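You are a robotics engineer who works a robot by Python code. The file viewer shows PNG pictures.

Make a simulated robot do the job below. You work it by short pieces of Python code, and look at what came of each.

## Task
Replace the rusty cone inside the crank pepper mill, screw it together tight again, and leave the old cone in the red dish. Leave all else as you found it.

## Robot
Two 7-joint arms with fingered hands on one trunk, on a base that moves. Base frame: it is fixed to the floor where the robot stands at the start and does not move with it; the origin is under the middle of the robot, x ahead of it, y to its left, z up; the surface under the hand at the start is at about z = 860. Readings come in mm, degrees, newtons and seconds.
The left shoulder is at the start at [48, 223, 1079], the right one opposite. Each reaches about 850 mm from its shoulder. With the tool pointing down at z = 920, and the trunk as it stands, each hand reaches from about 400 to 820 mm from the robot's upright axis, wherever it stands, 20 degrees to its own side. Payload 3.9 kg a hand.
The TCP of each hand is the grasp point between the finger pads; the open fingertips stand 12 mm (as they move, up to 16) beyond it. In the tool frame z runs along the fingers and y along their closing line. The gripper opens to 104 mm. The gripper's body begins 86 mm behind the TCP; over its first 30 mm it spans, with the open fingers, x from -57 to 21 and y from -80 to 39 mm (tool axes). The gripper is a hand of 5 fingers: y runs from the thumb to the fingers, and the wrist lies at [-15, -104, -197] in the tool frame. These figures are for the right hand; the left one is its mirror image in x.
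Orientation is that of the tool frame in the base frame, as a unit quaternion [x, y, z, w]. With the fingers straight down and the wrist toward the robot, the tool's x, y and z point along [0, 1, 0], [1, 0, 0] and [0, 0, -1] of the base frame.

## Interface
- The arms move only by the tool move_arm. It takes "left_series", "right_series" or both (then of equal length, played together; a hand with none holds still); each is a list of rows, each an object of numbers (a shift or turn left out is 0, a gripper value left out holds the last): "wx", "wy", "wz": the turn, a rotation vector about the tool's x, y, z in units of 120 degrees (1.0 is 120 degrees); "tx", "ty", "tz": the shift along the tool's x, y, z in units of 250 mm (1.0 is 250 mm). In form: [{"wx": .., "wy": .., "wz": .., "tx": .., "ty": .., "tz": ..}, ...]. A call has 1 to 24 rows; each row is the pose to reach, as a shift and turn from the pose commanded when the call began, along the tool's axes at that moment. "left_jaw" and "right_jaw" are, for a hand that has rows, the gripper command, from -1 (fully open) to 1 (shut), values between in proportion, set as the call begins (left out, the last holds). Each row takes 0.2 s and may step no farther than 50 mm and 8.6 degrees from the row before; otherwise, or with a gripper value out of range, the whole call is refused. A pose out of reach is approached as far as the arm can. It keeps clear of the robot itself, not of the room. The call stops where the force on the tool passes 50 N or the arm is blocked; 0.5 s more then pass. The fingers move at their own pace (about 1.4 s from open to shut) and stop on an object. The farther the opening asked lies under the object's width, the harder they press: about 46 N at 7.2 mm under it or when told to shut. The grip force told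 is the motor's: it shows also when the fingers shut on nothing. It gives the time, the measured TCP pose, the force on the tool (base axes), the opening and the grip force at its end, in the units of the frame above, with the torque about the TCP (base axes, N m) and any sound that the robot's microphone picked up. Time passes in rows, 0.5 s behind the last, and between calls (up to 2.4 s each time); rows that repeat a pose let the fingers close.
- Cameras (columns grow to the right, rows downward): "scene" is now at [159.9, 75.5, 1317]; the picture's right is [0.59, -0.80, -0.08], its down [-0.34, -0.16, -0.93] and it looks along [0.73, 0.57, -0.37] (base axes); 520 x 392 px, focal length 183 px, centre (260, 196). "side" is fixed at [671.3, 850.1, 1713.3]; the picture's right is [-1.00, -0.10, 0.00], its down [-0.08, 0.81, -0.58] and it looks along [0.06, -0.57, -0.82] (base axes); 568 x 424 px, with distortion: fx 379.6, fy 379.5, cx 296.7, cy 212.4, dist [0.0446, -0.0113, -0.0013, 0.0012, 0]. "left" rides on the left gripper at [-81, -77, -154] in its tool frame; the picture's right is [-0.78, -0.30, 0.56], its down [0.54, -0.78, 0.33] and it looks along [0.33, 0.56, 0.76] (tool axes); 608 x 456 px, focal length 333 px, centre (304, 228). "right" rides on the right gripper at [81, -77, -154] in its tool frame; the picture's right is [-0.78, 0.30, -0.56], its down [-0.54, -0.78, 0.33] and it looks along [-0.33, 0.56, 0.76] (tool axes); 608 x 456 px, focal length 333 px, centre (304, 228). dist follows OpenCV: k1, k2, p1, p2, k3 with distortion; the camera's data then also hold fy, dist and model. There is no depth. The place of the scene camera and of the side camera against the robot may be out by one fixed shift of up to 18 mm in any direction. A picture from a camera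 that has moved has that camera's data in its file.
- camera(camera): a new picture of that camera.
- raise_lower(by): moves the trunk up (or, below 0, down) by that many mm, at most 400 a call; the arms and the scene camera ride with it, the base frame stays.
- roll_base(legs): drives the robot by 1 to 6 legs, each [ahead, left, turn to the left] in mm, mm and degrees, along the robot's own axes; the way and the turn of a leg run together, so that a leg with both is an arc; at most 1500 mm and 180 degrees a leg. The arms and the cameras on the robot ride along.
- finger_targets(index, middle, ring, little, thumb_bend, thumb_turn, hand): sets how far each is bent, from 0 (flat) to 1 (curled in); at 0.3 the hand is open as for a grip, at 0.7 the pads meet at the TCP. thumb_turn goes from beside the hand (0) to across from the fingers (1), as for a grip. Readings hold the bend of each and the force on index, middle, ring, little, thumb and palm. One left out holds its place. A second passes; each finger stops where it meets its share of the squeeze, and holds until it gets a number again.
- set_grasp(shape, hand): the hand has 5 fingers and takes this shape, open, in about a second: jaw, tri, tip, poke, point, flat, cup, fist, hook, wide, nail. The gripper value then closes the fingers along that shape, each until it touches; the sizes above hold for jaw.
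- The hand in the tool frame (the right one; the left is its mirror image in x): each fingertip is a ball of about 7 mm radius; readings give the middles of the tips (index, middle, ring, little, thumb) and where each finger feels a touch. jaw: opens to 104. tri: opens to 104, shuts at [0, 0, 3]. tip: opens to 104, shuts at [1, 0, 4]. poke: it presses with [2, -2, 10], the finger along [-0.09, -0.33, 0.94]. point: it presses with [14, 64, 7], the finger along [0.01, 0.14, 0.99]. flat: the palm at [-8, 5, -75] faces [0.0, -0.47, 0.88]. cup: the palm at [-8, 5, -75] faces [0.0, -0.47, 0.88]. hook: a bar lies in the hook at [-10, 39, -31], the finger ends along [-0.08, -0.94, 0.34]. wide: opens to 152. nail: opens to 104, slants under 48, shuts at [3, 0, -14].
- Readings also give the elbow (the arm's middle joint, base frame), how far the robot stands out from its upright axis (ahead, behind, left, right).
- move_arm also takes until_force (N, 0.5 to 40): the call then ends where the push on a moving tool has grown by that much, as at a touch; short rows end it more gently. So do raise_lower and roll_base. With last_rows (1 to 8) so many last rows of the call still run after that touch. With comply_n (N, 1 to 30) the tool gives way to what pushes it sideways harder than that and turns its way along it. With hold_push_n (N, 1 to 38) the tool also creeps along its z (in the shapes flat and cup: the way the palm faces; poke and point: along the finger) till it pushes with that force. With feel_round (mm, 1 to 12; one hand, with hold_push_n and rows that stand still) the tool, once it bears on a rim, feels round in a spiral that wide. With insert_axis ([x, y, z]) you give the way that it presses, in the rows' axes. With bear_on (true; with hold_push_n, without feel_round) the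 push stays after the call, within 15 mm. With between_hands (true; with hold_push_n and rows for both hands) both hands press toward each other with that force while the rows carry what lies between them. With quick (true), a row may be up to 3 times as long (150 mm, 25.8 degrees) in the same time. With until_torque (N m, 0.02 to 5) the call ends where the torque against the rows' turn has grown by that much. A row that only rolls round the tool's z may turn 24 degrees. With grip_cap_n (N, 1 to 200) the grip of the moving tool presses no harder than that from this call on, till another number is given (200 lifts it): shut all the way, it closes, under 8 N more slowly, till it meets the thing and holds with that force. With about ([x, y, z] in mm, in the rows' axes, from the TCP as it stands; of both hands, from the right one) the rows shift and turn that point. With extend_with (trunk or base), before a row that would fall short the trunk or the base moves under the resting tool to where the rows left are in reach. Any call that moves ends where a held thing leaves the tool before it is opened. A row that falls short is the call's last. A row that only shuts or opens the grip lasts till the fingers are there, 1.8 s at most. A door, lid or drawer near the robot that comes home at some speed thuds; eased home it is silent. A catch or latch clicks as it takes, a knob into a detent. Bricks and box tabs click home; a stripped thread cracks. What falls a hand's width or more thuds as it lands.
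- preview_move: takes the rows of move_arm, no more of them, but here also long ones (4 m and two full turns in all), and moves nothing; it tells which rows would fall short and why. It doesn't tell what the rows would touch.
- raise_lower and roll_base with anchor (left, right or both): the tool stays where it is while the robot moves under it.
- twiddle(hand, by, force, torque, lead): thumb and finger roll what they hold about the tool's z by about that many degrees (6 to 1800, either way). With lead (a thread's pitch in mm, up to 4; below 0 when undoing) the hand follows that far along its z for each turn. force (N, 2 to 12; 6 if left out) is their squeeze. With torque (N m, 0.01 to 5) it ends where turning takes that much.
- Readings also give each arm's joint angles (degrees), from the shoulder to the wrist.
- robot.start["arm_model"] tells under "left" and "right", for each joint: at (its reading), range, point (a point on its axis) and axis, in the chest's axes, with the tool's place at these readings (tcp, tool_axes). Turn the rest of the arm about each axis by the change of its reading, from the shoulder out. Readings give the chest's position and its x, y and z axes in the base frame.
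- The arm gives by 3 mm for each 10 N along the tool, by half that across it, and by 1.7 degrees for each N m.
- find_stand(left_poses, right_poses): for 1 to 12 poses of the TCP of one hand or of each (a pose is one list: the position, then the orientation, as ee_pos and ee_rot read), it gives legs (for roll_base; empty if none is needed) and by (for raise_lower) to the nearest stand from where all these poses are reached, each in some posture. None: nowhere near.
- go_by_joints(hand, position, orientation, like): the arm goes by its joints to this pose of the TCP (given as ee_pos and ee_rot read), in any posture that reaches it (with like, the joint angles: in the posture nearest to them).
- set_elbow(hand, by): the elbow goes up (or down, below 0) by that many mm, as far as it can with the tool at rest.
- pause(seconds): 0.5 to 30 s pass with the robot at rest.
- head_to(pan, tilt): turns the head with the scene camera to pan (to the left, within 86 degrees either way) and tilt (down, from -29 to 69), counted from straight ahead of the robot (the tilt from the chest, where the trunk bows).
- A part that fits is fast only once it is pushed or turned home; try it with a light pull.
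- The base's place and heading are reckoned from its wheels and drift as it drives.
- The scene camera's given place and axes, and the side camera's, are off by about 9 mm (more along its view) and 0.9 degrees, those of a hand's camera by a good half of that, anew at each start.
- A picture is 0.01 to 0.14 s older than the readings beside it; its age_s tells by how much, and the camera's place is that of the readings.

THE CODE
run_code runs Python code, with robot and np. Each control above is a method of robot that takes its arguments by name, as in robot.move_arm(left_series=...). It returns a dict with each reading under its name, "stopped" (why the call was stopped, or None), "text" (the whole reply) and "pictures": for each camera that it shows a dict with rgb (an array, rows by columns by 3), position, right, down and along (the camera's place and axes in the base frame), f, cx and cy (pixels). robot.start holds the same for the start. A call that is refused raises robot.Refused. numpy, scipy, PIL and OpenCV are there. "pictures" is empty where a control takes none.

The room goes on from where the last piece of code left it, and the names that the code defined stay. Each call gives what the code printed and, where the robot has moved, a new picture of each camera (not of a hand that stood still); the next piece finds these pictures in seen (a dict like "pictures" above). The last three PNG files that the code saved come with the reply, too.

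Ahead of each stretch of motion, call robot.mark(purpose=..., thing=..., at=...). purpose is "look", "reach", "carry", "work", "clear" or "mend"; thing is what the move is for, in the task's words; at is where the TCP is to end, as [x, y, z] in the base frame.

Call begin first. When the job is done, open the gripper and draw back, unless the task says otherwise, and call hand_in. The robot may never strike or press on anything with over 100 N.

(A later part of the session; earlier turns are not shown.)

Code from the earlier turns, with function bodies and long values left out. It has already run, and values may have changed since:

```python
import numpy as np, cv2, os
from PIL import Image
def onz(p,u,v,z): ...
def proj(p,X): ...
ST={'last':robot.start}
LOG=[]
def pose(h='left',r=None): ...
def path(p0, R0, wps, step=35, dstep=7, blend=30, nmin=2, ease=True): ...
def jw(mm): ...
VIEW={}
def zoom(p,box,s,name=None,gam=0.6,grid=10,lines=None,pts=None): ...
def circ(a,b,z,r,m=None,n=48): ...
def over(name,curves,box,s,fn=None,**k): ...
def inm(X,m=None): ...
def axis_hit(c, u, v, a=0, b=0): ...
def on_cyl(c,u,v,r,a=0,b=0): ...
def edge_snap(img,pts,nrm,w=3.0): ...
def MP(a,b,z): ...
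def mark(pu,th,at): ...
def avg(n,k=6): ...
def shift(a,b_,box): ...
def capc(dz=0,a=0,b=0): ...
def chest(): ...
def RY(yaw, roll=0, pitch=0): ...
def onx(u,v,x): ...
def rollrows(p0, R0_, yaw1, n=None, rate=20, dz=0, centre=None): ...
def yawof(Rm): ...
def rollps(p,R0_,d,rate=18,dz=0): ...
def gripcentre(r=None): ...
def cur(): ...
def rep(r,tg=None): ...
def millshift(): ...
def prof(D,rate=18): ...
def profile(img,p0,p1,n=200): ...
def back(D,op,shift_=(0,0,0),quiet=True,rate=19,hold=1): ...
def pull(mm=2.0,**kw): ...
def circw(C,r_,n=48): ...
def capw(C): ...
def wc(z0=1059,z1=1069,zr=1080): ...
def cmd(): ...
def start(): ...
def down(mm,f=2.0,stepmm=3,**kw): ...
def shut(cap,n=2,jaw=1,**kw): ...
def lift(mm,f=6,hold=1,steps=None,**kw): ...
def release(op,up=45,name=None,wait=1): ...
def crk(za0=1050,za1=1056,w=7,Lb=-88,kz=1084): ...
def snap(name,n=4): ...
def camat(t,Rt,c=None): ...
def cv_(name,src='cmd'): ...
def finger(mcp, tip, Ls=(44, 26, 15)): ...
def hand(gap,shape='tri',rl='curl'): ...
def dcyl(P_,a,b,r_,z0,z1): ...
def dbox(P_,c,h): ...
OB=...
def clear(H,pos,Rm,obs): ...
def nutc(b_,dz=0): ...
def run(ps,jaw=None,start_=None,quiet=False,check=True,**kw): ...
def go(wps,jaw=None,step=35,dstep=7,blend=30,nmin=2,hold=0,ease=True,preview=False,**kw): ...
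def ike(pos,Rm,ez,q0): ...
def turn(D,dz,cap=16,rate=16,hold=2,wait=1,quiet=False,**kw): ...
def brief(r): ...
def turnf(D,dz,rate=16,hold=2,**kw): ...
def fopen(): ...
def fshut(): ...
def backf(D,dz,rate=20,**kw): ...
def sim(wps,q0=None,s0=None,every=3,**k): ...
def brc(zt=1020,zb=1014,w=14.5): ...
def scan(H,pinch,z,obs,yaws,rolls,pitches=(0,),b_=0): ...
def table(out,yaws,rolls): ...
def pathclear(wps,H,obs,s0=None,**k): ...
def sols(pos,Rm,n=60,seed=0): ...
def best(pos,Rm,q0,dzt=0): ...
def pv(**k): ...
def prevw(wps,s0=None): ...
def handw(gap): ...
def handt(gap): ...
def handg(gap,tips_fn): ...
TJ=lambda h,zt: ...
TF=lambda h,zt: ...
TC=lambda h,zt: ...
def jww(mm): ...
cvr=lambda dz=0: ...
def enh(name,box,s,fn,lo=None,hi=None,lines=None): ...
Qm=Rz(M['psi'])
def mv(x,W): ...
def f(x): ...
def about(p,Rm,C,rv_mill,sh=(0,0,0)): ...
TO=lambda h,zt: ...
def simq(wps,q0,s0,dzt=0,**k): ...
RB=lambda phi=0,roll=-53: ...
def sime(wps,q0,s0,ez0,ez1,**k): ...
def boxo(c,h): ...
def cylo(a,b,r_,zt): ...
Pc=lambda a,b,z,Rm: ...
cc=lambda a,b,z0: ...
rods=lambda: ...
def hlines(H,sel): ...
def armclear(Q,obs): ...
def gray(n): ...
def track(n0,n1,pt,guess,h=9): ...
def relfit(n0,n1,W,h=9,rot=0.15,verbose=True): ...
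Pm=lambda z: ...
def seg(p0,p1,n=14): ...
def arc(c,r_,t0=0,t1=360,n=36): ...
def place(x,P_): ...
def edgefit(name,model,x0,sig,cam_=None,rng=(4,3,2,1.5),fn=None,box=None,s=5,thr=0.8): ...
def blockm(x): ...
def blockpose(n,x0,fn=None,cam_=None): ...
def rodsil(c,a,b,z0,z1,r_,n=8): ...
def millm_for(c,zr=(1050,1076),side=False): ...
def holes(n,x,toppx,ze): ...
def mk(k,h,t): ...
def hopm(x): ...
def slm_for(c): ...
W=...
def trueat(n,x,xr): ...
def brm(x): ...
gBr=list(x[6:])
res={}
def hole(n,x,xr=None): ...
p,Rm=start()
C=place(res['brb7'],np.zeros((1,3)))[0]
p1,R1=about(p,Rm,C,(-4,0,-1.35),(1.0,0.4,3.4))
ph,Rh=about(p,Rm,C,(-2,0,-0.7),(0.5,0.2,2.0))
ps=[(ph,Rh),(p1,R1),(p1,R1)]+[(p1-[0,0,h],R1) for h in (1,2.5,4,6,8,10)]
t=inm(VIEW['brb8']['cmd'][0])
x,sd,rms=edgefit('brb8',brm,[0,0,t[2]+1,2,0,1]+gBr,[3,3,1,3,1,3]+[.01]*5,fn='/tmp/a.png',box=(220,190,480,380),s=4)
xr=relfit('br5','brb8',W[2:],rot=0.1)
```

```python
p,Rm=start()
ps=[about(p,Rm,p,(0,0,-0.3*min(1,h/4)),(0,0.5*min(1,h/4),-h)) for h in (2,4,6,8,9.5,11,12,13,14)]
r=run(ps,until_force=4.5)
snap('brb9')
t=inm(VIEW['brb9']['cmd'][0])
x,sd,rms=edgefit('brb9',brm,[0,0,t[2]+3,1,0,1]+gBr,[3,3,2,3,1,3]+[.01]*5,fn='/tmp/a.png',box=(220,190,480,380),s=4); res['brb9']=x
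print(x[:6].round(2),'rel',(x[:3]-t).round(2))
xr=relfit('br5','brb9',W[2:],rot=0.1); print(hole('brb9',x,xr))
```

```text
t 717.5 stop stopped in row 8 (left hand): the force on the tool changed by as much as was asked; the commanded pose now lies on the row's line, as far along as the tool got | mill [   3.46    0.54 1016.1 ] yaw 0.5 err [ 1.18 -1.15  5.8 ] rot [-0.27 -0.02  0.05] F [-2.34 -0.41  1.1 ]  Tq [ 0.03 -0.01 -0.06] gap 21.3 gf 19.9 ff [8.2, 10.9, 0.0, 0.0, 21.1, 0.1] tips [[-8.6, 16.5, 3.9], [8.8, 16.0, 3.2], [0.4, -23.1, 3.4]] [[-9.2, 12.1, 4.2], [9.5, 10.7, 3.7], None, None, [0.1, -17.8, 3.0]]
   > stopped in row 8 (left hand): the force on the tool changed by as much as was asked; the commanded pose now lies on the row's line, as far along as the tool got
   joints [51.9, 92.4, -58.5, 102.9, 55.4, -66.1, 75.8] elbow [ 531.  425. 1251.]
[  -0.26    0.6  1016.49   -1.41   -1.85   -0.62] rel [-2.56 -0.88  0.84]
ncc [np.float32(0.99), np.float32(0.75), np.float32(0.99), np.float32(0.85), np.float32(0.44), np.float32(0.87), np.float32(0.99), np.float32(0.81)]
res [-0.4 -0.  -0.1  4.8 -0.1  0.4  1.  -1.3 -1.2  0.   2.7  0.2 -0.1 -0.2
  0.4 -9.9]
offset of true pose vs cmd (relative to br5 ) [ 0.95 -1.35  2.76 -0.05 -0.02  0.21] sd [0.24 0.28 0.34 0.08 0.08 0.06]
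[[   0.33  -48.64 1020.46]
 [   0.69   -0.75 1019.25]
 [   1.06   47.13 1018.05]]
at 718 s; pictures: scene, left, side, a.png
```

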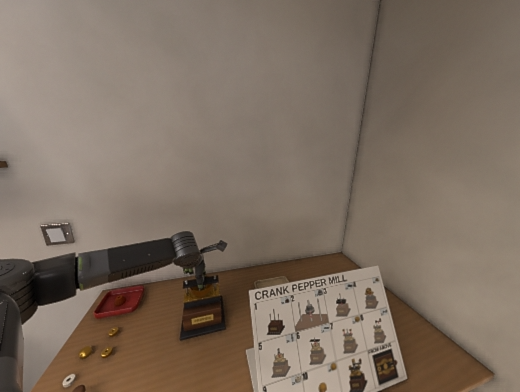

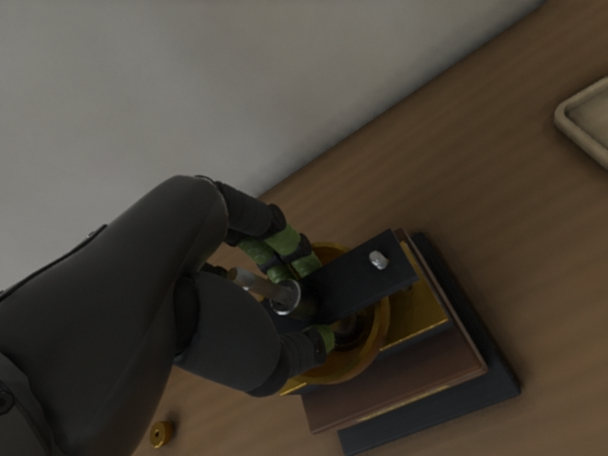

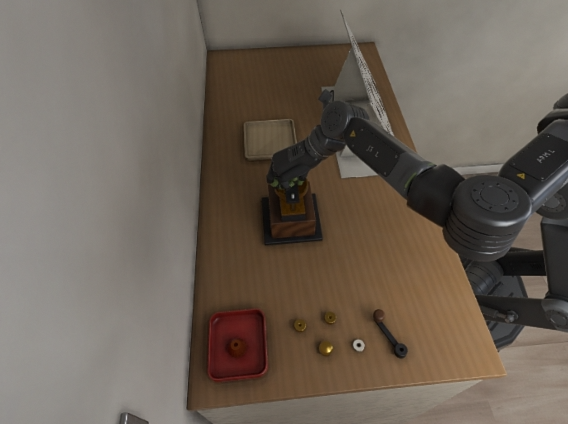

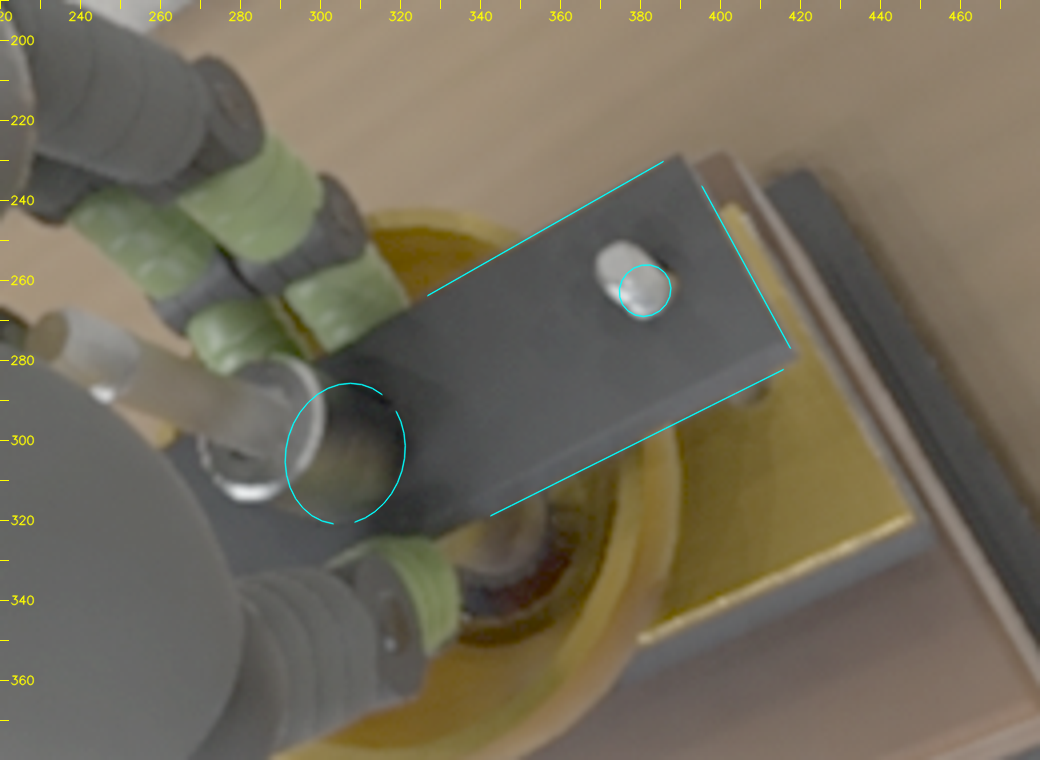

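```python
for n in ['nutL1','nutL2','nutL3','nutL4','nL0','nL4','nLb0','nLb4','nLb8','nLc','nutL_free','nutL_up','nutL_down','nutL_parked','nutR4','nR0','nR4','nRb','nutR_free','nutR_p','nutR_up','nutR_down','nutR_parked']:
    t,Rr=VIEW[n]['cmd']; print(n,inm(t).round(2),round(yawof(Rr),2))
ims=[zoom(VIEW[n],(230,230,430,380),3,None,gam=.5) for n in ['nutL4','nutL_free','nutL_up','nutL_down','nutL_parked','nutR_parked']]
Image.fromarray(np.vstack([np.hstack(ims[:2]),np.hstack(ims[2:4]),np.hstack(ims[4:])])).save('/tmp/a.png')
print(list(OB.keys()))
```

```text
nutL1 [   0.16   47.68 1061.7 ] -45.0
nutL2 [   0.06   47.91 1032.7 ] -42.99
nutL3 [   0.01   47.92 1033.7 ] -43.0
nutL4 [  -0.01   48.08 1033.7 ] -24.99
nL0 [  -0.     47.87 1033.7 ] -43.0
nL4 [  -0.     47.87 1034.7 ] -43.0
nLb0 [   0.05   48.12 1034.7 ] -44.99
nLb4 [   0.2    48.09 1036.7 ] -44.99
nLb8 [   0.1    48.11 1037.7 ] -44.99
nLc [   0.2    48.09 1037.7 ] -45.0
nutL_free [  -0.03   47.98 1040.7 ] 48.01
nutL_up [  -0.03   47.98 1058.7 ] 48.01
nutL_down [ 10.19 292.04 875.7 ] 28.0
nutL_parked [  9.99 292.08 920.7 ] 28.01
nutR4 [  -0.06  -47.98 1036.7 ] 40.01
nR0 [   0.08  -48.01 1034.7 ] -54.0
nR4 [   0.08  -48.01 1035.7 ] -54.0
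nRb [   0.13  -48.02 1037.7 ] -54.0
nutR_free [   0.04  -48.   1041.7 ] 40.01
nutR_p [   0.08  -48.01 1040.7 ] 40.01
nutR_up [   0.04  -48.   1059.7 ] 40.01
nutR_down [-59.98 282.91 874.7 ] 27.99
nutR_parked [-60.05 283.03 919.7 ] 27.99
['rod', 'rodL', 'rodR', 'sleeve', 'bridge', 'bowl', 'plate', 'ring', 'box', 'table', 'sleevePark', 'hopP', 'ringP', 'cone', 'bridgeP', 'capP', 'knob', 'dish', 'sheet']
at 718 s; pictures: a.png
```

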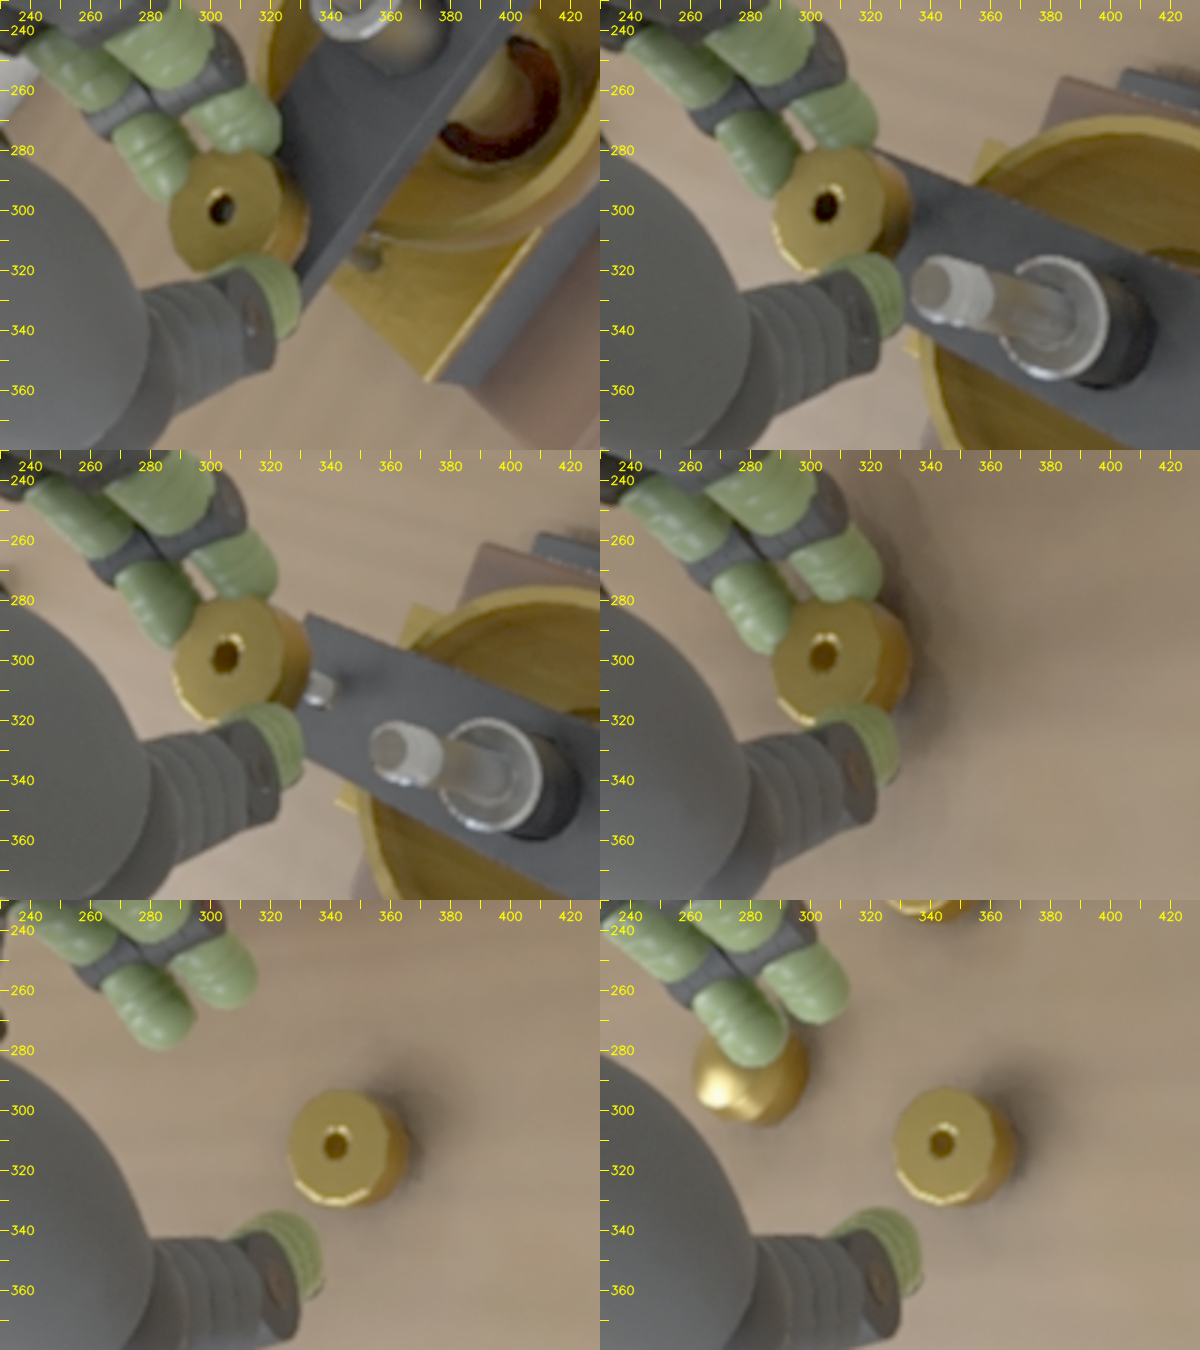

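```python
print(inm(onz(cv_('nutL_parked'),341.9,311.8,875.3)),inm(onz(cv_('nutL_down'),304.5,299,875.3)),inm(onz(cv_('nutR_parked'),344,311.3,875.3)))
p,Rm=start()
p0=p+Qm@[-1.5,-0.5,0]
wps=[(p0+[0,0,6],Rm),(MP(0.5,0.5,1060),RY(0,2)),(MP(0.5,3,1108),RY(3)),(MP(5,150,1075),RY(15)),(MP(10,288,965),RY(28)),(MP(10,292,905),RY(28))]
H=hand(38)
_=pathclear(wps,H,['rod','rodL','rodR','sleeve','bowl','box','table','dish','capP','knob'],blend=[5,10,25,60,40])
print(simq(wps,ST['last']['left_joint angles'],start(),blend=[5,10,25,60,40]))
go(wps,blend=[5,10,25,60,40],preview=True)
```

```text
[ 10.06 292.   875.3 ] [ 10.83 292.1  875.3 ] [-59.74 280.87 875.3 ]
min clear ((1.5, 'bowl', 'middle'), array([   1.,    1., 1019.]))
[[  52.88   92.31  -57.34  102.88   56.22  -68.36   74.05    0.    530.75
   426.9  1251.77  682.78  166.05 1226.05]
 [  55.42   91.65  -54.46  102.83   57.52  -74.01   70.33    0.    532.39
   424.61 1251.04  682.57  161.46 1253.98]
 [  58.8    89.95  -51.1   102.17   57.74  -82.18   68.      0.    536.88
   418.18 1247.85  682.15  155.12 1286.66]
 [  59.35   92.77  -50.59  102.47   58.97  -84.03   68.19    0.    528.75
   429.42 1256.49  682.22  171.77 1299.77]
 [  58.42   97.94  -53.52  103.35   60.79  -80.02   69.84    0.    512.63
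   448.37 1270.96  682.66  198.51 1292.71]
 [  57.96  102.59  -56.85  103.74   62.22  -76.07   71.06    0.    496.58
   463.89 1284.05  683.3   225.26 1285.64]
 [  57.72  106.6   -60.55  103.66   63.16  -72.13   72.13    0.    481.62
   476.12 1295.    684.18  251.5  1276.85]
 [  57.49  109.78  -64.67  103.16   63.46  -68.05   73.44    0.    469.06
   485.08 1303.33  685.29  276.43 1264.28]
 [  57.2   112.08  -69.11  102.24   63.21  -63.81   74.98    0.    459.61
   491.16 1309.05  686.56  299.88 1248.07]
 [  56.85  113.46  -73.7   100.87   62.43  -59.61   76.98    0.    453.87
   494.66 1312.13  688.01  321.35 1228.71]
 [  56.51  114.19  -78.25   99.     61.52  -55.55   79.1     0.    450.76
   496.58 1313.34  689.63  342.33 1208.61]
 [  56.23  114.38  -82.71   96.6    60.71  -51.61   81.19    0.    449.81
   497.35 1312.97  691.42  363.36 1188.51]
 [  55.95  113.63  -87.25   93.77   59.56  -47.98   84.22    0.    452.82
   496.01 1309.79  693.46  381.41 1165.63]
 [  55.6   111.58  -92.26   91.04   57.27  -43.39   87.74    0.    461.05
   491.58 1302.61  694.    392.54 1136.04]
 [  55.38  109.22  -95.82   89.19   54.7   -40.55   91.5     0.    470.27
   485.97 1294.56  693.98  394.27 1111.9 ]
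 [  55.29  108.2   -97.24   88.36   53.66  -39.43   93.1     0.    474.13
   483.42 1291.07  693.97  394.91 1102.24]]
16 every row is in reach
at 718 s; pictures: scene, side
```

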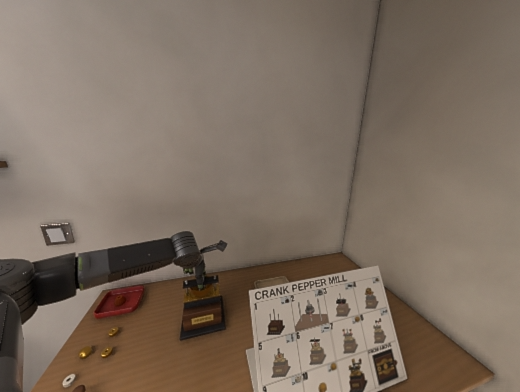

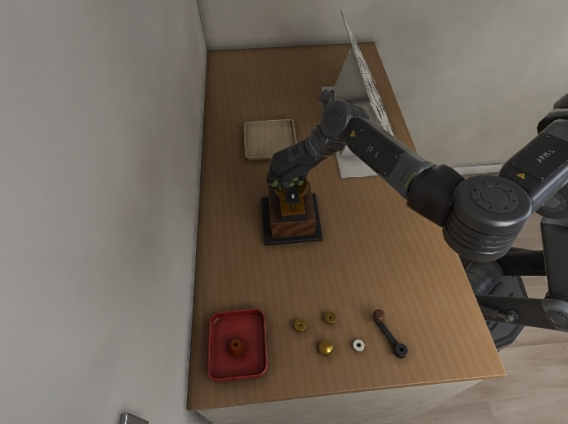

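```python
mark('clear','bridge',MP(0.5,3,1108))
ps=[(p+Qm@[-1,-.3,0],Rm),(p0,Rm),(p0+[0,0,4],Rm)]+path(p0+[0,0,4],Rm,[(MP(0.5,0.5,1060),RY(0,2)),(MP(0.5,1,1092),RY(1.5,0.5))],step=25,ease=False)
# one flowing move: clear, then reach
allp=[(p+Qm@[-1,-.3,0],Rm),(p0,Rm),(p0+[0,0,3],Rm)]+path(p0+[0,0,3],Rm,wps[1:],blend=[10,25,60,40])
print(len(allp))
r=run(allp[:7],jaw=jw(38)); snap('brb10')
```

```text
19
t 719.6 stop None | mill [  -0.74   30.5  1102.09] yaw 4.8 err [-2.06  0.77  0.09] rot [-0.09  0.24 -0.34] F [-0.11  0.43  0.2 ]  Tq [ 0.    0.   -0.01] gap 38.2 gf 0.0 ff [0.0, 0.0, 0.1, 0.1, 0.0, 0.0] tips [[-8.7, 25.8, 4.4], [9.4, 26.3, 4.5], [0.6, -27.2, 4.0]] 
   joints [58.1, 94.1, -49.5, 103.9, 59.9, -83.8, 68.7] elbow [ 528.  432. 1262.]
at 720 s; pictures: scene, left, side
```

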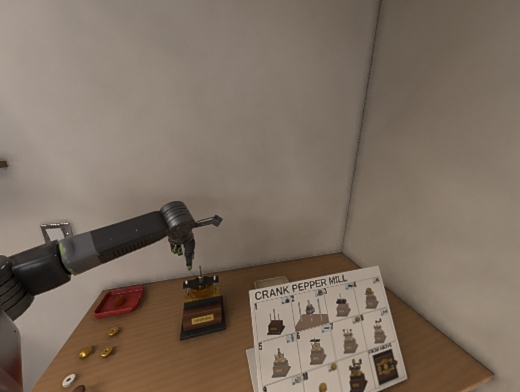

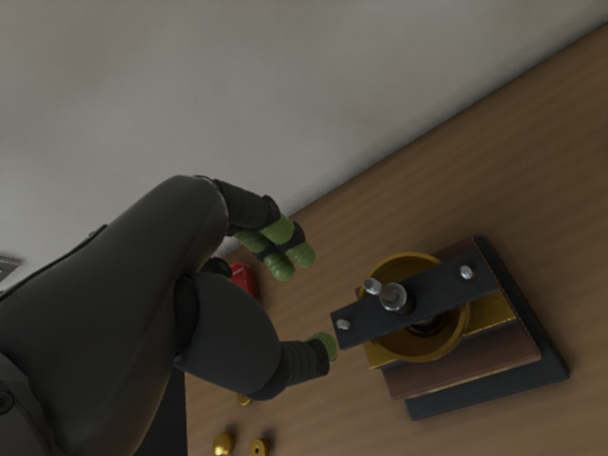

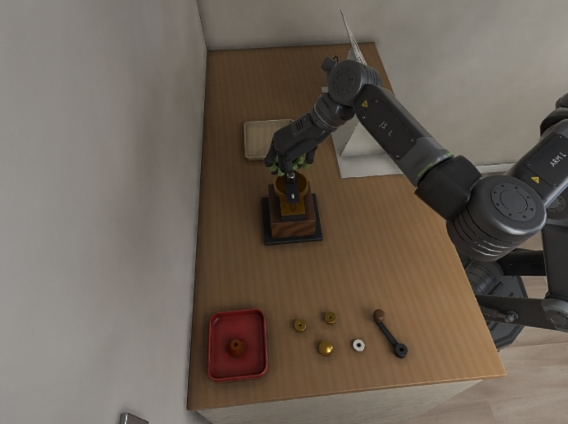

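```python
zoom(VIEW['brb10'],(310,230,520,400),4.5,'/tmp/b.png',gam=.5)
mark('reach','left thumb nut',MP(10.2,292,875.7))
r=go([(MP(5,150,1075),RY(15)),(MP(10,288,965),RY(28)),(MP(10.2,292,897),RY(28))],blend=[60,40],hold=1)
snap('nLr1'); c=cv_('nLr1')
zoom(VIEW['nLr1'],(250,230,400,370),6,'/tmp/a.png',gam=.5,lines=[proj(c,circ(10.1,292,875.3,12.4)),proj(c,circ(10.1,292,875.3,3))]); millshift()
```

```text
t 723.3 stop None | mill [ 10.53 292.2  897.77] yaw 28.2 err [0.33 0.2  0.77] rot [-0.15  0.03  0.2 ] F [0.92 0.01 0.4 ]  Tq [-0.01  0.01  0.01] gap 38.2 gf 0.0 ff [0.0, 0.1, 0.0, 0.0, 0.0, 0.0] tips [[-8.7, 25.8, 4.4], [9.4, 26.3, 4.5], [0.6, -27.2, 4.0]] 
   joints [52.4, 108.0, -96.1, 88.7, 53.0, -38.5, 95.3] elbow [ 479.  482. 1296.]
mill shift px [-0.12 -0.11  1.  ] [0.7  0.27 0.85]
at 723 s; pictures: scene, left, side, b.png, a.png
```

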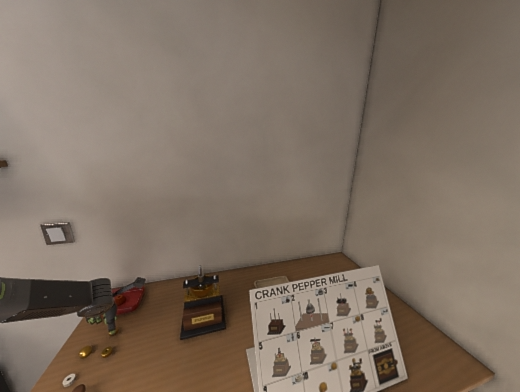

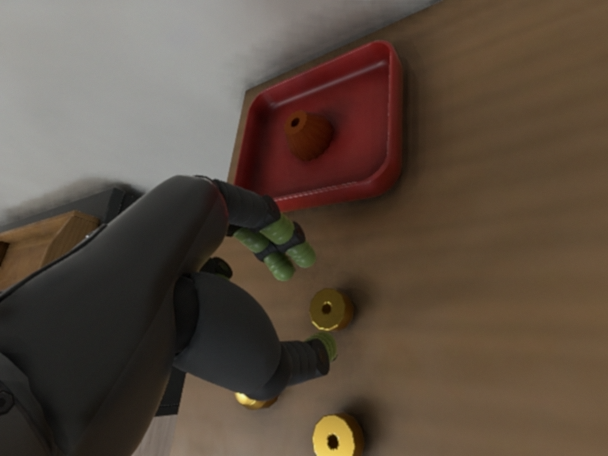

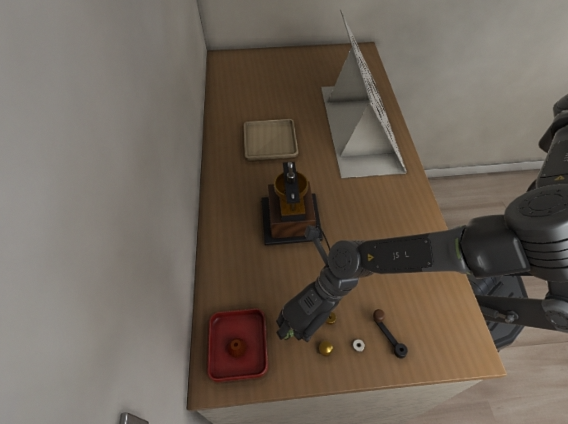

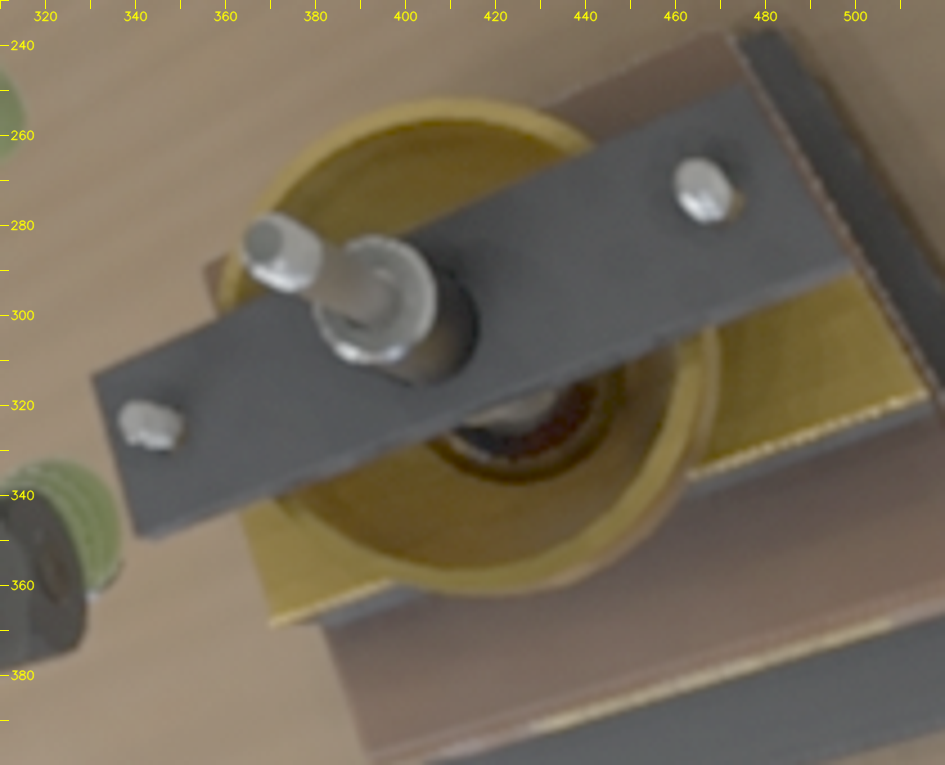

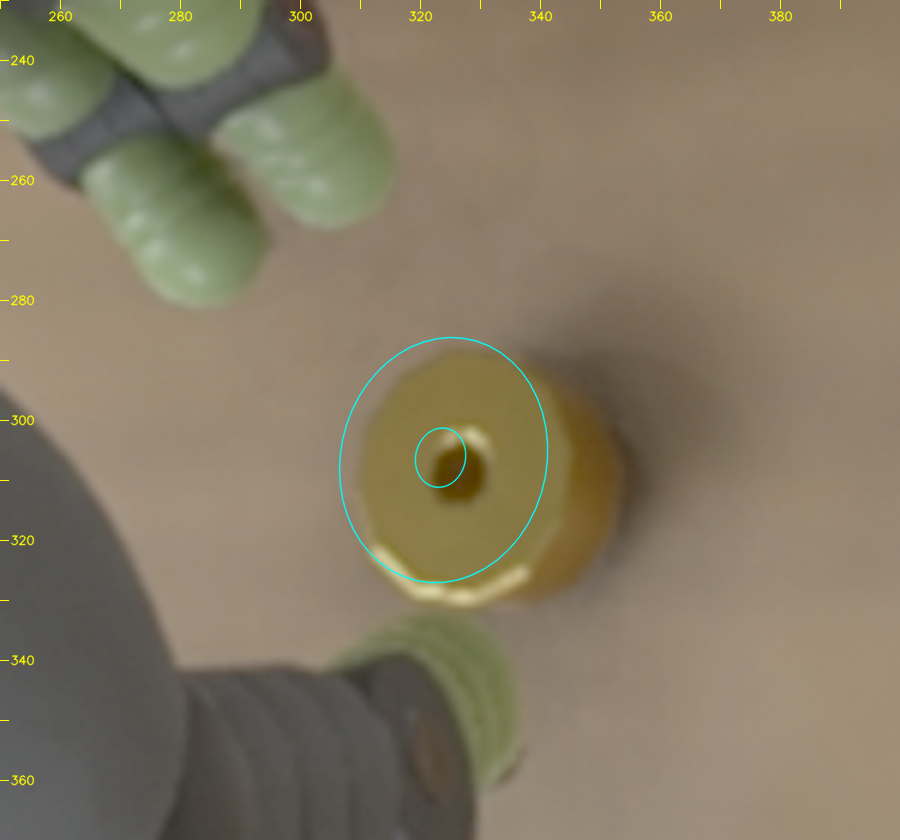

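```python
r=go([(MP(9.7,291.8,874.7),RY(28))],step=8,hold=1,until_force=4)
r=shut(14,n=3); snap('nLr2'); print(gripcentre())
ims=[zoom(VIEW[n],(260,250,360,350),6,None,gam=.5) for n in ['nutL_down','nLr2']]
Image.fromarray(np.hstack(ims)).save('/tmp/a.png')
```

```text
t 724.8 stop None | mill [ 10.16 291.82 874.46] yaw 28.2 err [ 0.46  0.02 -0.24] rot [-0.18  0.06  0.19] F [0.43 0.11 0.4 ]  Tq [0.   0.01 0.01] gap 38.2 gf 0.3 ff [0.0, 0.0, 0.0, 0.1, 0.1, 0.1] tips [[-8.7, 25.8, 4.4], [9.4, 26.3, 4.5], [0.6, -27.2, 4.0]] 
   joints [52.0, 105.3, -99.0, 86.8, 50.2, -36.4, 99.7] elbow [ 487.  475. 1282.]
t 726.6 stop None | mill [  9.58 291.79 874.94] yaw 28.2 F [-0.04 -0.2   0.2 ] Fm [-0.04 -0.08 -0.01] Tq [0. 0. 0.] gap 18.0 gf 13.5 ff [6.1, 5.7, 0.1, 0.0, 11.8, 0.1] tips [[-8.9, 15.9, 4.1], [8.6, 15.1, 3.6], [0.2, -18.1, 3.2]] [[-5.8, 11.0, 3.6], [7.0, 11.5, 4.2], None, None, [0.0, -11.8, 2.9]]
(array([-0.87, -0.17]), np.float64(17.964090441169674))
at 727 s; pictures: scene, left, side, a.png
```

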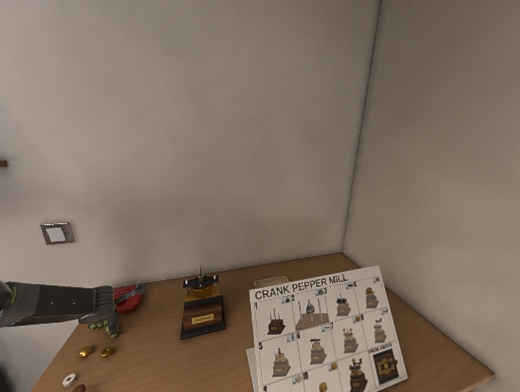

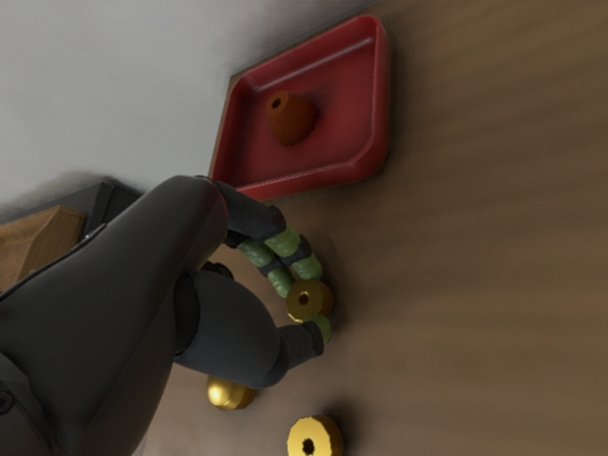

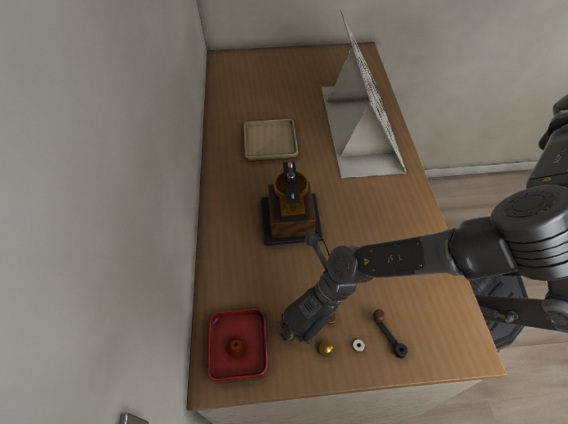

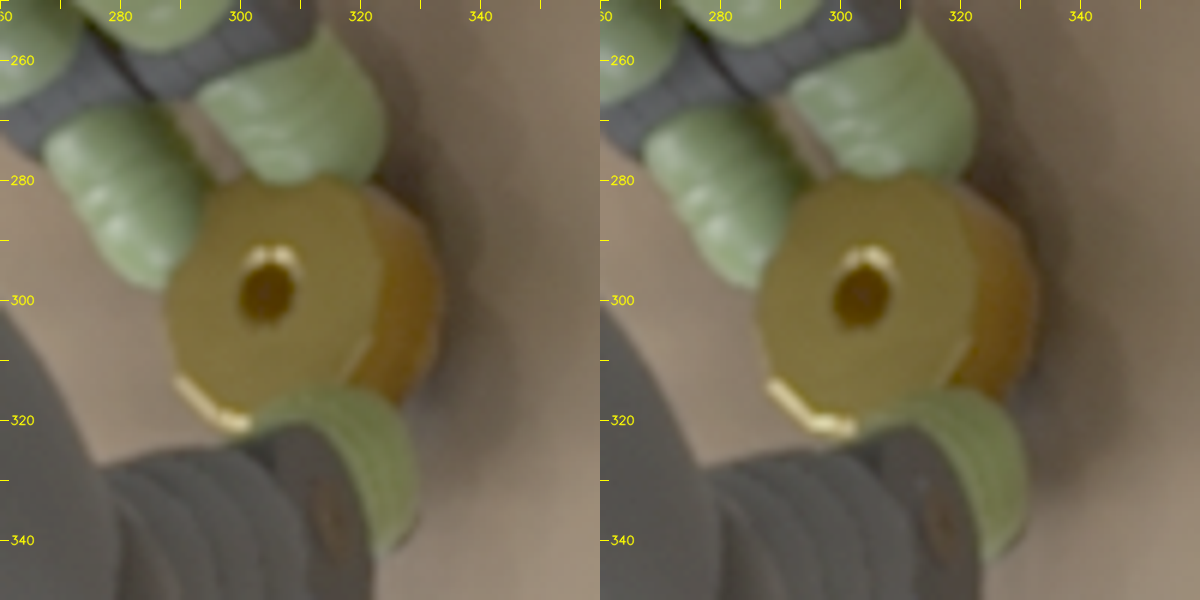

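```python
p,Rm=start()
wps=[(p+[0,0,50],Rm),(MP(5,190,1040),RY(36)),(MP(0,75,1085),RY(46)),(MP(0,48,1076),RY(47.5)),(MP(0,48,1056),RY(47.5))]
H=hand(18); bl=[25,60,20,12]
_=pathclear(wps,H,['rod','rodL','rodR','sleeve','bowl','box','dish','capP','knob','bridge'],blend=bl)
Q_=simq(wps,ST['last']['left_joint angles'],start(),blend=bl); print(Q_[::2,:8].round(0)); print(Q_[-1,:11].round(0))
for r_ in LOG:
    if 'left_joint angles' in r_:
        pp,RR=pose('left',r_)
        if abs(inm(pp)[1]-48)<3 and abs(yawof(RR)-48)<1 and inm(pp)[2]>1039: print(r_['time'],inm(pp).round(1),r_['left_joint angles'],r_['left_elbow'])
print([ (j['range']) for j in robot.start['arm_model']['left']['joints']] if 'joints' in robot.start['arm_model']['left'] else robot.start['arm_model']['left'].keys())
go(wps,blend=bl,preview=True)
```

```text
min clear ((18.8, 'rod', 'thumb'), array([   0.,   48., 1056.]))
[[  52.  107.  -97.   87.   52.  -37.   97.    0.]
 [  53.  111.  -88.   93.   57.  -47.   91.    0.]
 [  54.  111.  -78.   98.   59.  -62.   91.    0.]
 [  56.  107.  -68.  101.   60.  -77.   93.    0.]
 [  59.   97.  -59.  100.   57.  -95.   97.    0.]
 [  64.   85.  -55.   96.   52. -109.  101.    0.]
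 [  62.   82.  -57.   95.   51. -108.  105.    0.]]
[  62.   82.  -57.   95.   51. -108.  105.    0.  558.  383. 1224.]
314.7 [  -1.7   49.6 1039.4] [31.6, 74.7, -19.2, 96.0, 40.2, -114.5, 99.7] [471.4, 477.6, 1171.1]
316.3 [  -1.2   47.4 1059.4] [38.4, 76.7, -25.2, 95.8, 42.8, -115.2, 99.9] [474.1, 480.0, 1184.5]
dict_keys(['at', 'range', 'point', 'axis', 'slides', 'tcp', 'tool_axes'])
13 every row is in reach
at 727 s; pictures: scene, side
```

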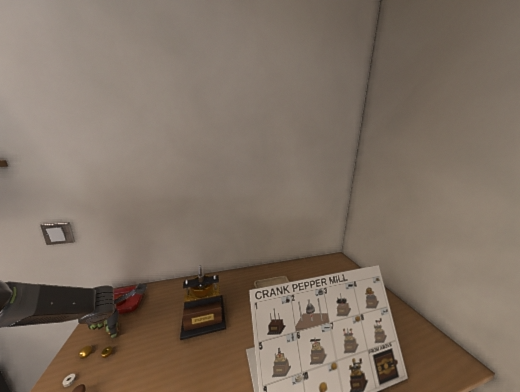

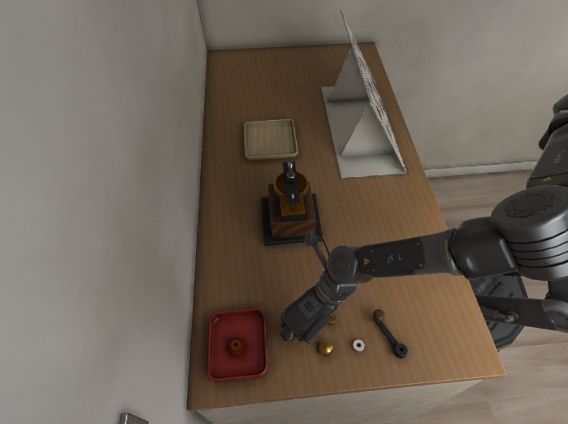

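```python
print(robot.start['arm_model']['left']['range'])
mark('carry','left thumb nut',MP(0,48,1040.7))
r=go(wps,blend=bl,hold=1); snap('nLr3')
ims=[]
for n in ['nutL_up','nLr3']:
    c=cv_(n); ims.append(zoom(VIEW[n],(270,260,430,370),6,None,gam=.5,lines=[proj(c,circ(0,47.9,1029,3)),proj(c,circ(0,47.9,1019.5,3)),proj(c,circ(0,0,1079,3.9)),proj(c,circ(0,0,1041.5,8.8))]))
Image.fromarray(np.vstack(ims)).save('/tmp/a.png')
H=hand(34)
for y in (-70,-60,-55,-50,-45,0,48,55,60): print(y,clear(H,MP(0,48,1033.6),RY(y),['rod','sleeve','bridge','bowl'])[:2])
```

```text
[[-66.0, 170.0], [-23.0, 147.0], [-147.0, 147.0], [2.0, 144.0], [-164.0, 164.0], [-115.0, 115.0], [-172.0, 172.0]]
t 729.8 stop None | mill [   0.55   46.57 1052.19] yaw 47.4 err [ 0.55 -1.43 -3.81] rot [ 0.13  0.14 -0.11] F [-0.08  0.12  0.3 ]  Tq [-0.   -0.02 -0.06] gap 17.8 gf 13.5 ff [7.9, 7.2, 0.1, 0.0, 13.8, 0.0] tips [[-8.9, 15.9, 4.1], [8.6, 15.1, 3.6], [-0.1, -16.9, 2.6]] [[-6.0, 12.5, 3.8], [6.8, 11.0, 4.1], None, None, [-0.8, -11.9, 2.7]]
   joints [62.4, 81.9, -57.5, 95.5, 51.1, -108.0, 105.6] elbow [ 560.  382. 1227.]
-70 [(-4.3, 'rod', 'index'), (-3.9, 'sleeve', 'index')]
-60 [(-0.6, 'sleeve', 'index'), (1.4, 'rod', 'index')]
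-55 [(1.8, 'sleeve', 'index'), (2.4, 'bridge', 'index')]
-50 [(2.4, 'bridge', 'index'), (4.5, 'sleeve', 'index')]
-45 [(2.4, 'bridge', 'index'), (7.3, 'sleeve', 'index')]
0 [(5.6, 'bridge', 'index'), (17.0, 'bowl', 'index')]
48 [(2.6, 'bridge', 'thumb'), (13.9, 'sleeve', 'thumb')]
55 [(2.6, 'bridge', 'thumb'), (9.9, 'rod', 'thumb')]
60 [(2.6, 'bridge', 'thumb'), (6.4, 'rod', 'thumb')]
at 730 s; pictures: scene, left, side, a.png
```

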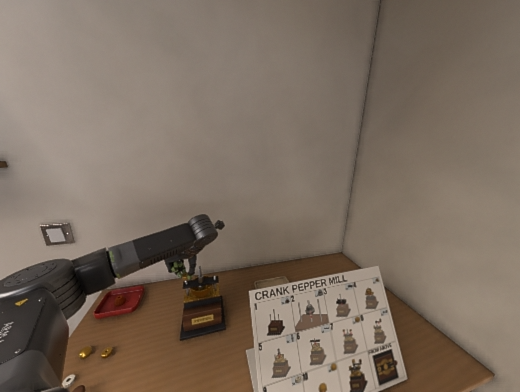

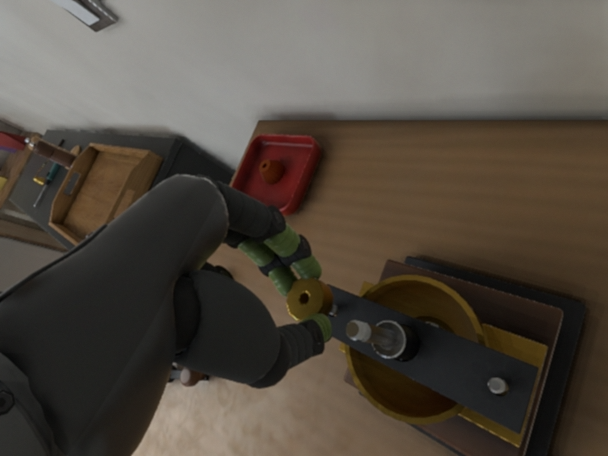

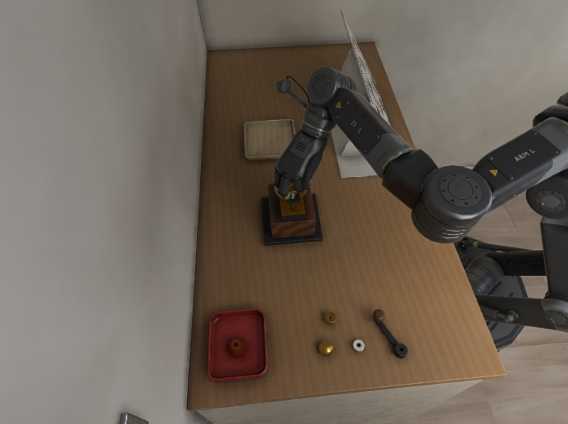

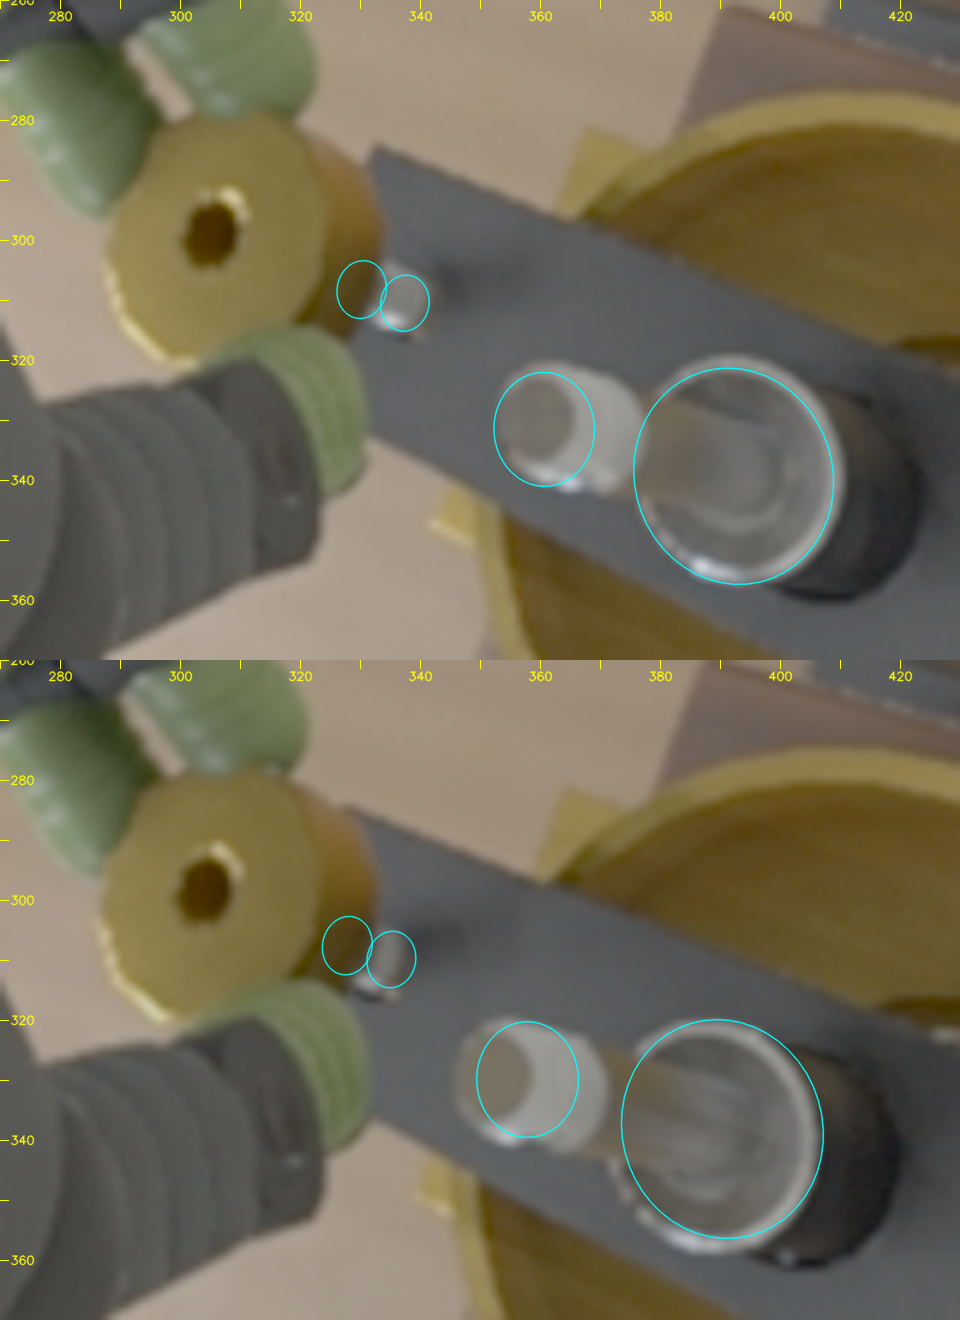

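```python
print(ST['last']['text'])
r_=robot.camera(camera='left'); print(r_['text'][:600])
c=cv_('nutL_up')
WL=[MP(0,-47.9,1026),MP(14.6,60,1019.5),MP(14.6,-60,1019.5),MP(-14.6,-60,1019.5),MP(74,74,866),MP(74,-74,866),MP(55,62,940),MP(55,-62,940),MP(28,-60,969),MP(0,0,1041)]
WL+=[onz(c,u,v,z) for u,v,z in [(322,143,881),(262,121,861),(268,166,900)]]
ims=[zoom(VIEW[n],(220,100,608,456),2.5,None,gam=.6,pts=proj(cv_(n),np.array(WL))) for n in ['nutL_up','nLr3']]
Image.fromarray(np.hstack(ims)).save('/tmp/a.png')
xr=relfit('nutL_up','nLr3',WL,rot=.2)
```

```text
time: 729.8
left_ee_pos: [734.0, 337.8, 1052.3]
left_ee_rot: [0.262, 0.965, 0.001, -0.002]
left_ft_force: [-0.1, 0.1, 0.3]
left_wrist_torque: [0.0, -0.02, -0.06]
left_finger_gap: 17.8
left_grasp_force: 13.5
left_shape: tri
left_bend: [0.64, 0.64, 1.0, 1.0, 0.62, 1.0]
left_finger forces: [7.9, 7.2, 0.1, 0.0, 13.8, 0.0]
left_fingertips: [[-8.9, 15.9, 4.1], [8.6, 15.1, 3.6], [25.2, -4.1, -64.9], [37.0, -5.7, -69.7], [-0.1, -16.9, 2.6]]
left_touch: [[-6.0, 12.5, 3.8], [6.8, 11.0, 4.1], -, -, [-0.8, -11.9, 2.7]]
left_joint angles: [62.4, 81.9, -57.5, 95.5, 51.1, -108.0, 105.6]
left_elbow: [473.6, 485.1, 1227.1]
right_ee_pos: [241.4, -360.0, 1257.9]
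right_ee_rot: [0.911, 0.413, -0.003, -0.001]
right_ft_force: [-0.4, -0.4, 0.1]
right_wrist_torque: [0.0, -0.01, -0.01]
right_finger_gap: 103.6
right_grasp_force: 0.1
right_shape: jaw
right_bend: [0.3, 0.3, 0.3, 0.3, 0.3, 0.97]
right_finger forces: [0.0, 0.0, 0.0, 0.0, 0.1, 0.0]
right_fingertips: [[5.6, 57.8, 3.2], [-10.9, 59.2, 4.5], [-28.8, 59.6, 0.6], [-43.3, 57.5, -18.7], [-0.8, -58.5, 2.1]]
right_joint angles: [106.3, 54.8, -69.6, 108.4, -100.4, 96.7, -129.2]
right_elbow: [-103.9, -374.1, 1309.2]
left joints allow a turn about the tool's z of: [190.0, -10.0]
trunk travel left (down, up): [-359.0, 33.0]
robot x, y, heading: [59.9, 126.4, -41.3]
stands out: [532.0, 327.0, 660.0, 553.0]
chest position: [38.7, 141.1, 1245.5]
chest axes: [[0.7524, -0.6586, -0.0052], [0.6587, 0.7524, -0.001], [0.0046, -0.0026, 1.0]]
head pan, tilt: [36.5, 15.5]
taken
ncc [np.float32(0.52), np.float32(0.91), np.float32(0.87), np.float32(0.91), np.float32(1.0), np.float32(1.0), np.float32(1.0), np.float32(0.97), np.float32(0.97), np.float32(0.54), np.float32(0.96), np.float32(1.0), np.float32(0.77)]
res [14.3  1.  -3.2 -0.2 -0.1 -0.5 -0.3 -0.2  0.1  0.1  0.1  0.2 -0.1  0.2
  0.2  0.3 -0.1 -0.5  0.5  0.1 -0.1 -0.2 -0.3 -0.3  2.6  2.5]
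offset of true pose vs cmd (relative to nutL_up ) [ 1.33 -0.03 -2.46  0.02  0.34 -0.08] sd [0.11 0.08 0.33 0.05 0.06 0.05]
at 730 s; pictures: a.png
```

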